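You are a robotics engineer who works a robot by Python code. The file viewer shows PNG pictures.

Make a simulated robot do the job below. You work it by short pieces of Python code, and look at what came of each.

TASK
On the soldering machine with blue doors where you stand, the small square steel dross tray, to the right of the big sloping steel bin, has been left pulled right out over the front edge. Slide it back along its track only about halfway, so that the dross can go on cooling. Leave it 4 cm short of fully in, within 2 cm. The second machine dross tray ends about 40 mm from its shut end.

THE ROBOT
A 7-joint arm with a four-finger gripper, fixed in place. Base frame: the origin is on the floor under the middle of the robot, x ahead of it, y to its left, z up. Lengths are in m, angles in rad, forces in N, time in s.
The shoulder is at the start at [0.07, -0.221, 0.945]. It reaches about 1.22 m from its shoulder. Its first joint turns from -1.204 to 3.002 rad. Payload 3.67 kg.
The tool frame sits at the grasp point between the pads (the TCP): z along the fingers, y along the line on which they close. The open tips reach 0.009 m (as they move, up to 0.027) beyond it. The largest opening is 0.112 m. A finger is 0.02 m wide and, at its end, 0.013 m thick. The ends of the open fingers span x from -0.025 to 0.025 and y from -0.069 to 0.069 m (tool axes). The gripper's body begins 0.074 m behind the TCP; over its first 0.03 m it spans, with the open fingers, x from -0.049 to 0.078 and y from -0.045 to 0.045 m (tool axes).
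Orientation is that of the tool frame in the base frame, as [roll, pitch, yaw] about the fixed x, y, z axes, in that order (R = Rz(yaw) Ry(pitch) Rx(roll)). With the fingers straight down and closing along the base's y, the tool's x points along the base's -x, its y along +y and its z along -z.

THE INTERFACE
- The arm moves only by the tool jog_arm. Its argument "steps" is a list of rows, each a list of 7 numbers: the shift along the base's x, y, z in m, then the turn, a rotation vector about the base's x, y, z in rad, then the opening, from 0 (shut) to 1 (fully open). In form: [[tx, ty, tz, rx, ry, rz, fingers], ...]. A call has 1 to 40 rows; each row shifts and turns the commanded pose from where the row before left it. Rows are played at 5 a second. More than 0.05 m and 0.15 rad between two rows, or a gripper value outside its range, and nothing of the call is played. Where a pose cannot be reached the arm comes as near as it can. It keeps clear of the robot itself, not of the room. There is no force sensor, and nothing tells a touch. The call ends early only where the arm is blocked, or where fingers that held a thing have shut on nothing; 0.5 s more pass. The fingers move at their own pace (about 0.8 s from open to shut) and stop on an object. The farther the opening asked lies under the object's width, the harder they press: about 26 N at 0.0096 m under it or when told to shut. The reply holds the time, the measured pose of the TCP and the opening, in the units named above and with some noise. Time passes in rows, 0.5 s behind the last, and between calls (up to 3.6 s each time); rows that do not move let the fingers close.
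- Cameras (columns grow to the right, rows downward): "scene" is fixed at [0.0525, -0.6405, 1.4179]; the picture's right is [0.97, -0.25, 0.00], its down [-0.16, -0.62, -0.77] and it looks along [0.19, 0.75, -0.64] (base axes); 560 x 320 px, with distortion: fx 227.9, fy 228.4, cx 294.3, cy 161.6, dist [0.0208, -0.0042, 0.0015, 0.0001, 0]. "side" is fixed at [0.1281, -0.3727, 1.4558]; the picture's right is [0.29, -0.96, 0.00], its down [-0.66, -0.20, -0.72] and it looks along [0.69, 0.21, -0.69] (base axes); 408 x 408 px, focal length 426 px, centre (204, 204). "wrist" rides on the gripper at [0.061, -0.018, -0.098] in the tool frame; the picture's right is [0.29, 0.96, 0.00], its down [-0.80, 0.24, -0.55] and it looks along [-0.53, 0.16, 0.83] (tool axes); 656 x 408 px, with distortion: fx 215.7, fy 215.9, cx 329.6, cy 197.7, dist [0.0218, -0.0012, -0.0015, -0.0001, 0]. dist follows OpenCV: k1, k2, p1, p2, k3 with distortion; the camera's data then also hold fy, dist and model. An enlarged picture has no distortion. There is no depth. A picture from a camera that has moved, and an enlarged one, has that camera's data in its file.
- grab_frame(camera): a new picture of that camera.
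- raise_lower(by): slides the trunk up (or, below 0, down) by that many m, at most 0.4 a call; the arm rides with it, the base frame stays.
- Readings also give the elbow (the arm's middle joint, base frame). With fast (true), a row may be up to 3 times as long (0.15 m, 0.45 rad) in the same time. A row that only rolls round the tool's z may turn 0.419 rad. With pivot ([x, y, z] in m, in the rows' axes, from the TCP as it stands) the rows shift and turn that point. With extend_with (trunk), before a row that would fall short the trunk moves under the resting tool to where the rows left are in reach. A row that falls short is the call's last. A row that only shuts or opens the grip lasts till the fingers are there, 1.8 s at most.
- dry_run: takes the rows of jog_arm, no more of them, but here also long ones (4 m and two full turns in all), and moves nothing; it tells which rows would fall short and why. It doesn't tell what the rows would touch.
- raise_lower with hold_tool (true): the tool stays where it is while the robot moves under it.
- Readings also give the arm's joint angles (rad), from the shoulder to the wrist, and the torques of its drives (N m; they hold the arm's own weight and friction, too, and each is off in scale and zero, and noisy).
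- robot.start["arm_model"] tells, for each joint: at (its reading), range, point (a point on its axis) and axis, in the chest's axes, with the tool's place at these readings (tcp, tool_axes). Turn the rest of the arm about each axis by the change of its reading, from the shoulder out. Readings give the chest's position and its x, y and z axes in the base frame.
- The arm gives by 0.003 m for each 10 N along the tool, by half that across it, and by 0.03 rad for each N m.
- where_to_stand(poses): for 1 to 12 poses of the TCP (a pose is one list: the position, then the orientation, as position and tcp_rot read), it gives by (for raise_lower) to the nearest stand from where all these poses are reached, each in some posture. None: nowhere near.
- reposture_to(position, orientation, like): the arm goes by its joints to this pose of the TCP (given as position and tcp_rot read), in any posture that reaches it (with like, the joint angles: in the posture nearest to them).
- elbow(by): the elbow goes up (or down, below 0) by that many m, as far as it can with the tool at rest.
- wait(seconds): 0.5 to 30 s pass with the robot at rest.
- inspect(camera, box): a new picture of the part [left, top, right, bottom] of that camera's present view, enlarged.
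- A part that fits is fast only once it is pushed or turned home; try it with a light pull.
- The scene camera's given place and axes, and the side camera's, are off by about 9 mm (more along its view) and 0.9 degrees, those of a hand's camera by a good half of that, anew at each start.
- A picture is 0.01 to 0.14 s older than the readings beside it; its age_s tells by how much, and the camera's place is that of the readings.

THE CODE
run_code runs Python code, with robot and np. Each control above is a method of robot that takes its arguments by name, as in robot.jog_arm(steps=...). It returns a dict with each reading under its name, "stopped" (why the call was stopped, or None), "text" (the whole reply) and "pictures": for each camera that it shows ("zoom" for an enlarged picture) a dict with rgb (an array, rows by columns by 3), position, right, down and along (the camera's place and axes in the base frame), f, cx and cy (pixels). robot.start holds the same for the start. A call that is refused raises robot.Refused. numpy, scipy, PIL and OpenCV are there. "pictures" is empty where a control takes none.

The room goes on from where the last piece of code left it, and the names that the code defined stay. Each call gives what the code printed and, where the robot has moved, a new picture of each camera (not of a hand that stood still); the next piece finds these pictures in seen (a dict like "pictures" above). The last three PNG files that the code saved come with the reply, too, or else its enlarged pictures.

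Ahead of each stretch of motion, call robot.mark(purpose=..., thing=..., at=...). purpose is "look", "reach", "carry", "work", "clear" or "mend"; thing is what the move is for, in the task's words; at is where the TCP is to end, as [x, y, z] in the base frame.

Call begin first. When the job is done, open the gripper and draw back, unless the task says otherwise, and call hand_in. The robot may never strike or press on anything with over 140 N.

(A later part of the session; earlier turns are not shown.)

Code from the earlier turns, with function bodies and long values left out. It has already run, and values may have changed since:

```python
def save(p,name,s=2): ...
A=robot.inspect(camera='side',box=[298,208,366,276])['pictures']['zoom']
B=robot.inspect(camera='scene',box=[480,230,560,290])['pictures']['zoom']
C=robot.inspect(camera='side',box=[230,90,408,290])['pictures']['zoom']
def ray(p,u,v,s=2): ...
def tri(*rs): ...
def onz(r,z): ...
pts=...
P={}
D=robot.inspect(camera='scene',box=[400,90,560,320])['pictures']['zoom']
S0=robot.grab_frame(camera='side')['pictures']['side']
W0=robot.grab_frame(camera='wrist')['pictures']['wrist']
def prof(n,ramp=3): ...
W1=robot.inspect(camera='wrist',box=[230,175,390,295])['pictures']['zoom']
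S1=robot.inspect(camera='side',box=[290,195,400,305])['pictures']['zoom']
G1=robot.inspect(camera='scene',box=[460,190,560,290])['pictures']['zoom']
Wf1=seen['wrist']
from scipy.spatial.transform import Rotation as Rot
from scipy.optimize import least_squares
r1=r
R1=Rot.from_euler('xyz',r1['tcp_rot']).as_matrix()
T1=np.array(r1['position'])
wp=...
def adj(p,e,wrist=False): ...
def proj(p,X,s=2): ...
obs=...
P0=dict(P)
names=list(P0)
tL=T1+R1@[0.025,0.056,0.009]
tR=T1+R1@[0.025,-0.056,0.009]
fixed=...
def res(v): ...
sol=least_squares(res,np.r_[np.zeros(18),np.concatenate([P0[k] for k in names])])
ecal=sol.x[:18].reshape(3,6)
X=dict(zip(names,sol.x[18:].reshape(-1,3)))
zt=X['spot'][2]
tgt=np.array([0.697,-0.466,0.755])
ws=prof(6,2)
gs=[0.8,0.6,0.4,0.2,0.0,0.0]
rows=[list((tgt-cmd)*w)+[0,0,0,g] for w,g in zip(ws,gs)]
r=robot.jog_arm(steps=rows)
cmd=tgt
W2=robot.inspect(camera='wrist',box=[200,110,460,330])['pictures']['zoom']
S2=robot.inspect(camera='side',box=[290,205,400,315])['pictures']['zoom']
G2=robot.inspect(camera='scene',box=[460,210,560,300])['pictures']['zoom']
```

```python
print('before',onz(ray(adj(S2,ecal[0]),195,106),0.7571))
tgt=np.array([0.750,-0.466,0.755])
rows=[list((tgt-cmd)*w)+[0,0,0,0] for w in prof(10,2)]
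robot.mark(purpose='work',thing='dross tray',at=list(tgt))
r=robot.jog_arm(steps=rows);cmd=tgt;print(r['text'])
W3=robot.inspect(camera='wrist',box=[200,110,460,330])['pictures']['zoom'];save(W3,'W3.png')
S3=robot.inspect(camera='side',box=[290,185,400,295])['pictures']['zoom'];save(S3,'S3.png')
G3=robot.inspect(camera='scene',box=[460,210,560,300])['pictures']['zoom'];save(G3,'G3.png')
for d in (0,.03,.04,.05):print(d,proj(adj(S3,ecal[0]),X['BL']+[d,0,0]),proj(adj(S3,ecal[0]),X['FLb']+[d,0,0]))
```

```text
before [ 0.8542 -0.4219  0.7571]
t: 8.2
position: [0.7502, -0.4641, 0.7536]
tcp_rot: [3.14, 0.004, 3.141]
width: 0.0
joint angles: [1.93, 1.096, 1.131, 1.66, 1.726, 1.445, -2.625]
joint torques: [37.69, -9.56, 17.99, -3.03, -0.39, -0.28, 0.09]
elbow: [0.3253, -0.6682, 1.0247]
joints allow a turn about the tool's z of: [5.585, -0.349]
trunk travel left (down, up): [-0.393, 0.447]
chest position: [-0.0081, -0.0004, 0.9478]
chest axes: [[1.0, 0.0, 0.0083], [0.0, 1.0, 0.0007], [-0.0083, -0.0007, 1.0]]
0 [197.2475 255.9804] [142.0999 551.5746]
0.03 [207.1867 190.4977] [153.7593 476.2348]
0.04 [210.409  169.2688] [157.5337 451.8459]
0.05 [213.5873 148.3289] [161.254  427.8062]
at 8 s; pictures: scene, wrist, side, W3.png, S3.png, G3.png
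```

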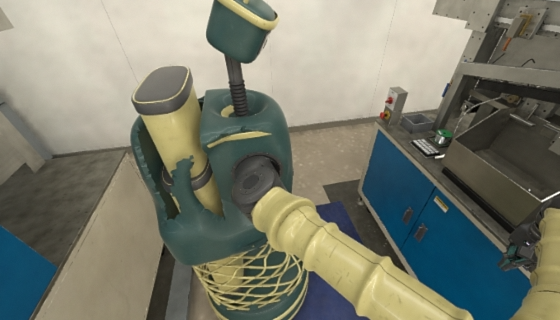

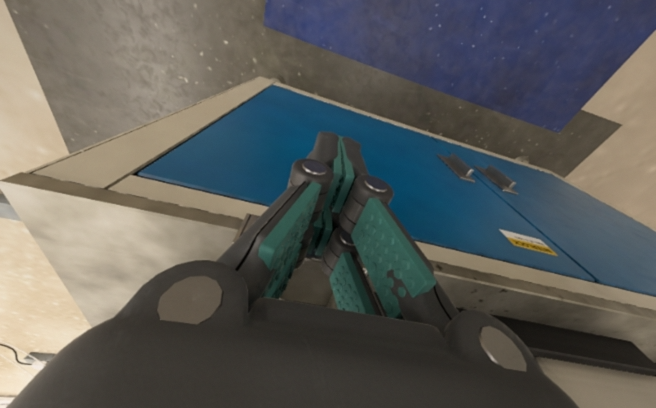

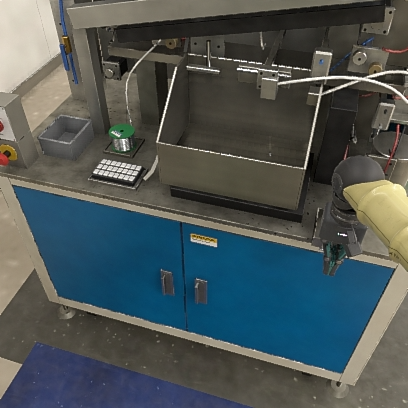

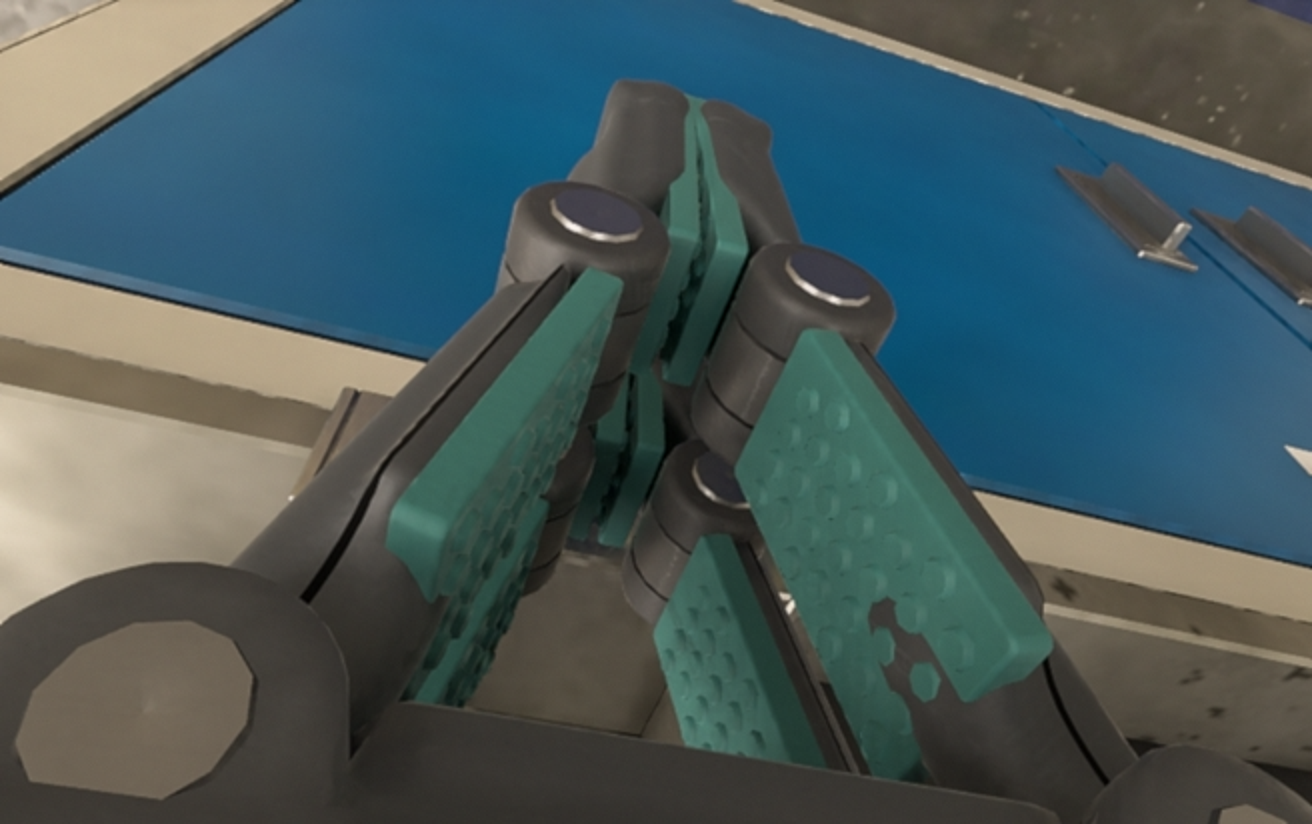

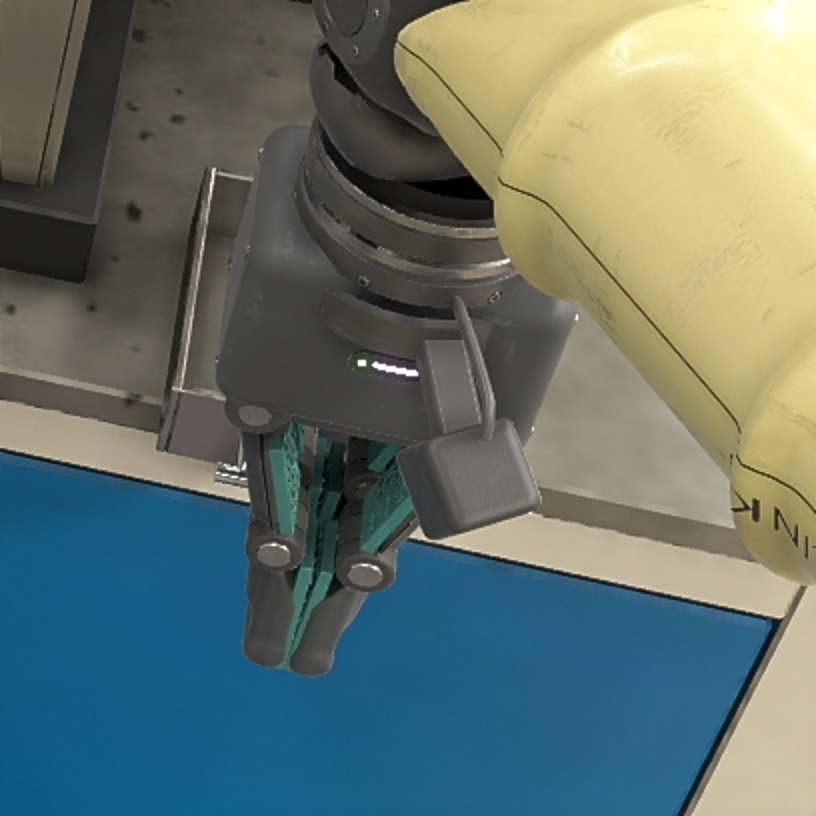

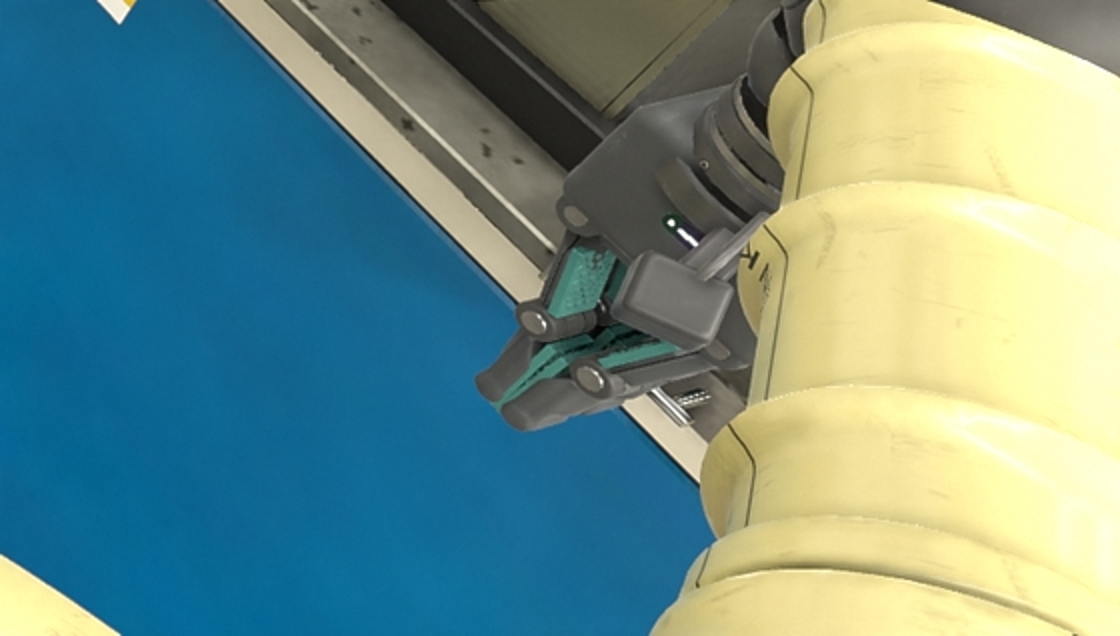

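```python
tgt=np.array([0.68,-0.466,0.825])
rows=[[-0.008,0,0,0,0,0,0],[-0.016,0,0.006,0,0,0,0.1],[-0.018,0,0.018,0,0,0,0.4],[-0.014,0,0.022,0,0,0,0.7],[-0.009,0,0.016,0,0,0,1],[-0.005,0,0.008,0,0,0,1]]
robot.mark(purpose='clear',thing='dross tray',at=list(tgt))
r=robot.jog_arm(steps=rows);cmd=tgt;print(r['text'])
W4=robot.inspect(camera='wrist',box=[225,195,385,315])['pictures']['zoom'];save(W4,'W4.png')
S4=robot.inspect(camera='side',box=[290,185,400,295])['pictures']['zoom'];save(S4,'S4.png')
for d in (.035,.04,.045):print(d,proj(adj(S4,ecal[0]),X['BL']+[d,0,0]),proj(adj(W4,ecal[2]),X['FL']+[d,0,0]),proj(adj(W4,ecal[2]),X['FR']+[d,0,0]))
```

```text
t: 9.9
position: [0.6791, -0.4658, 0.8245]
tcp_rot: [3.14, 0.002, 3.141]
width: 0.1118
joint angles: [2.065, 1.213, 1.147, 1.826, 1.747, 1.574, -2.564]
joint torques: [32.68, -17.05, 16.96, -2.86, -0.03, -0.04, -0.04]
elbow: [0.2655, -0.6989, 1.0329]
joints allow a turn about the tool's z of: [5.585, -0.349]
trunk travel left (down, up): [-0.393, 0.447]
chest position: [-0.0082, -0.0004, 0.9478]
chest axes: [[1.0, 0.0, 0.0084], [0.0, 1.0, 0.0007], [-0.0084, -0.0007, 1.0]]
0.035 [208.8034 179.8467] [890.0025 396.1109] [327.6404 281.1761]
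0.04 [210.409  169.2688] [880.3789 416.4859] [324.1002 304.1796]
0.045 [212.0036 158.7631] [870.9681 436.4101] [320.6431 326.643 ]
at 10 s; pictures: scene, wrist, side, W4.png, S4.png
```

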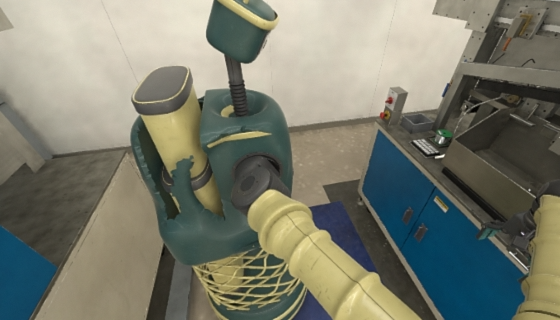

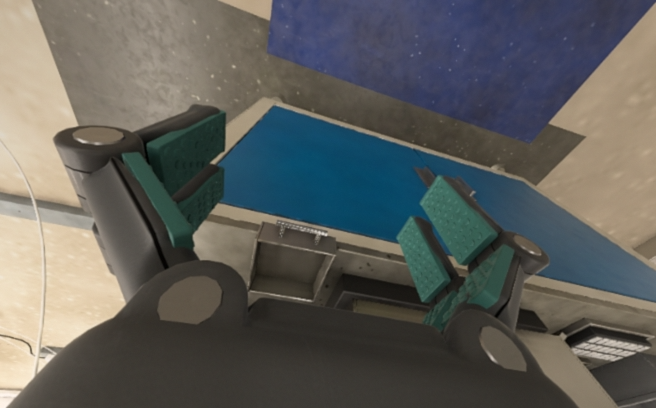

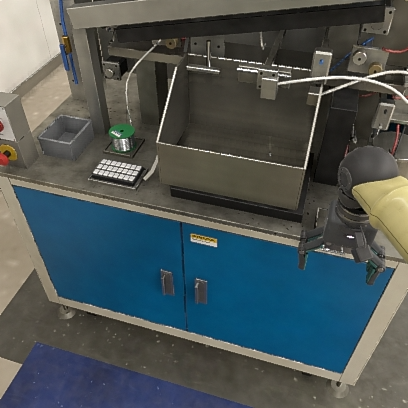

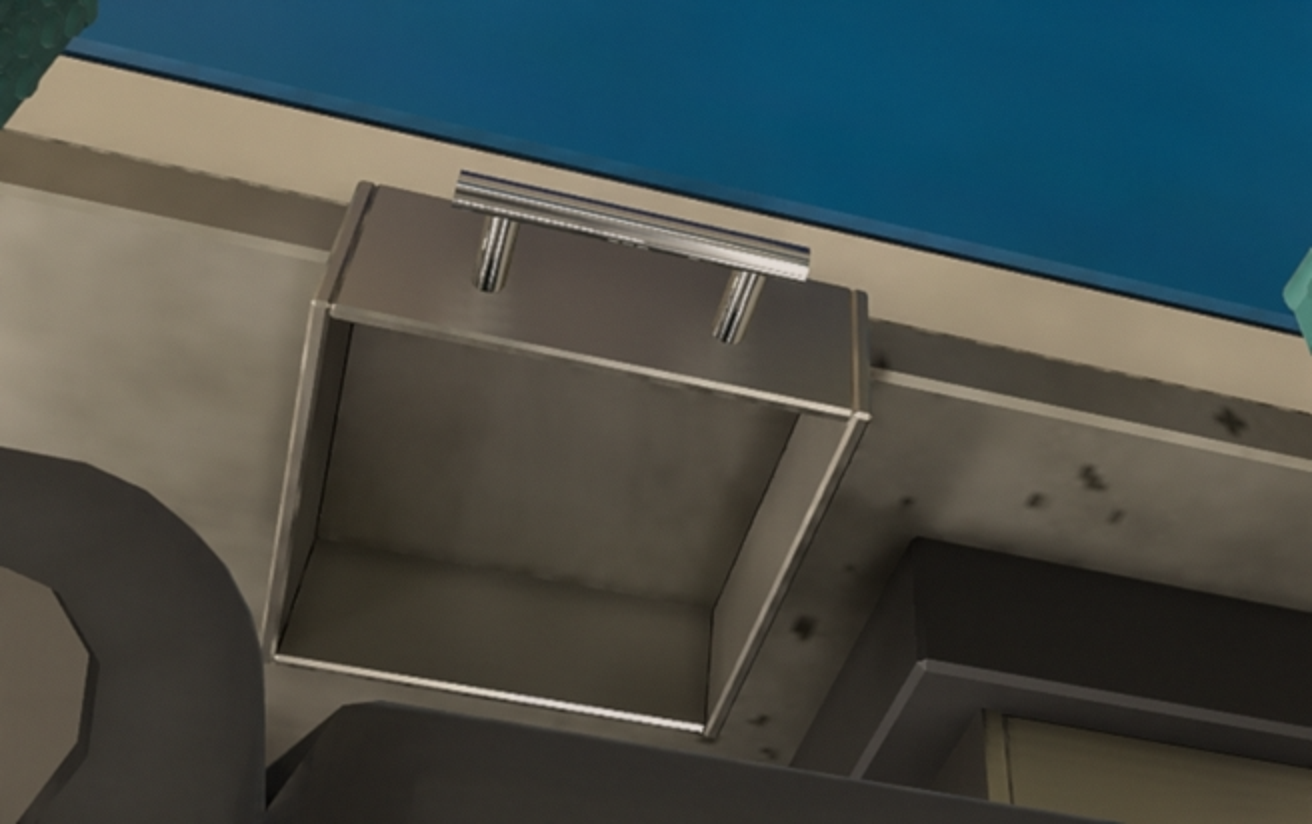

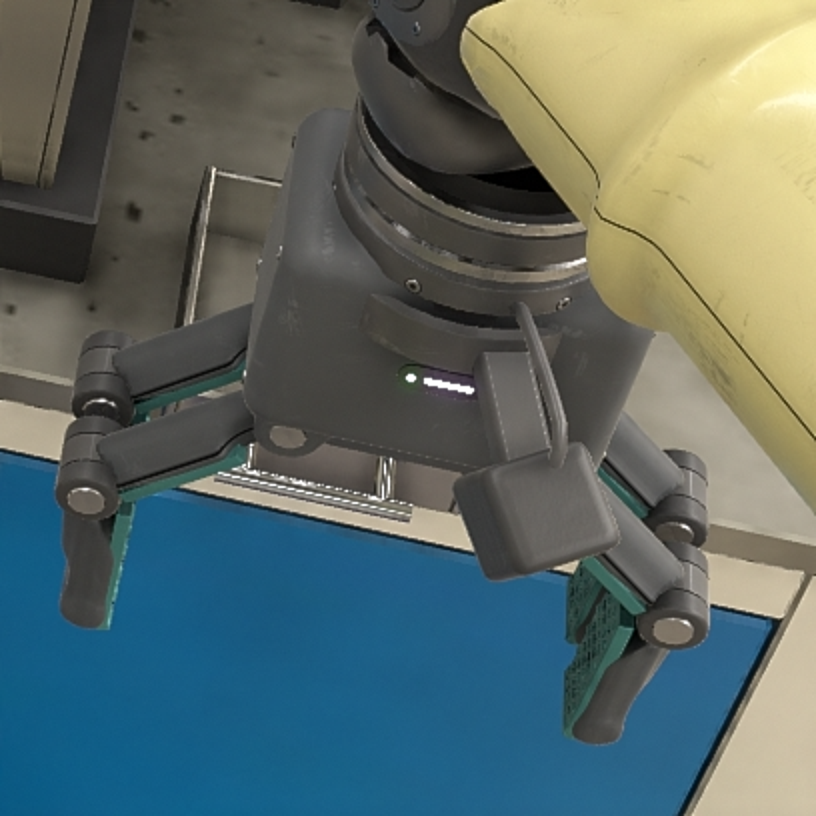

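Request:
hand_in()

```text
Handed in.
```

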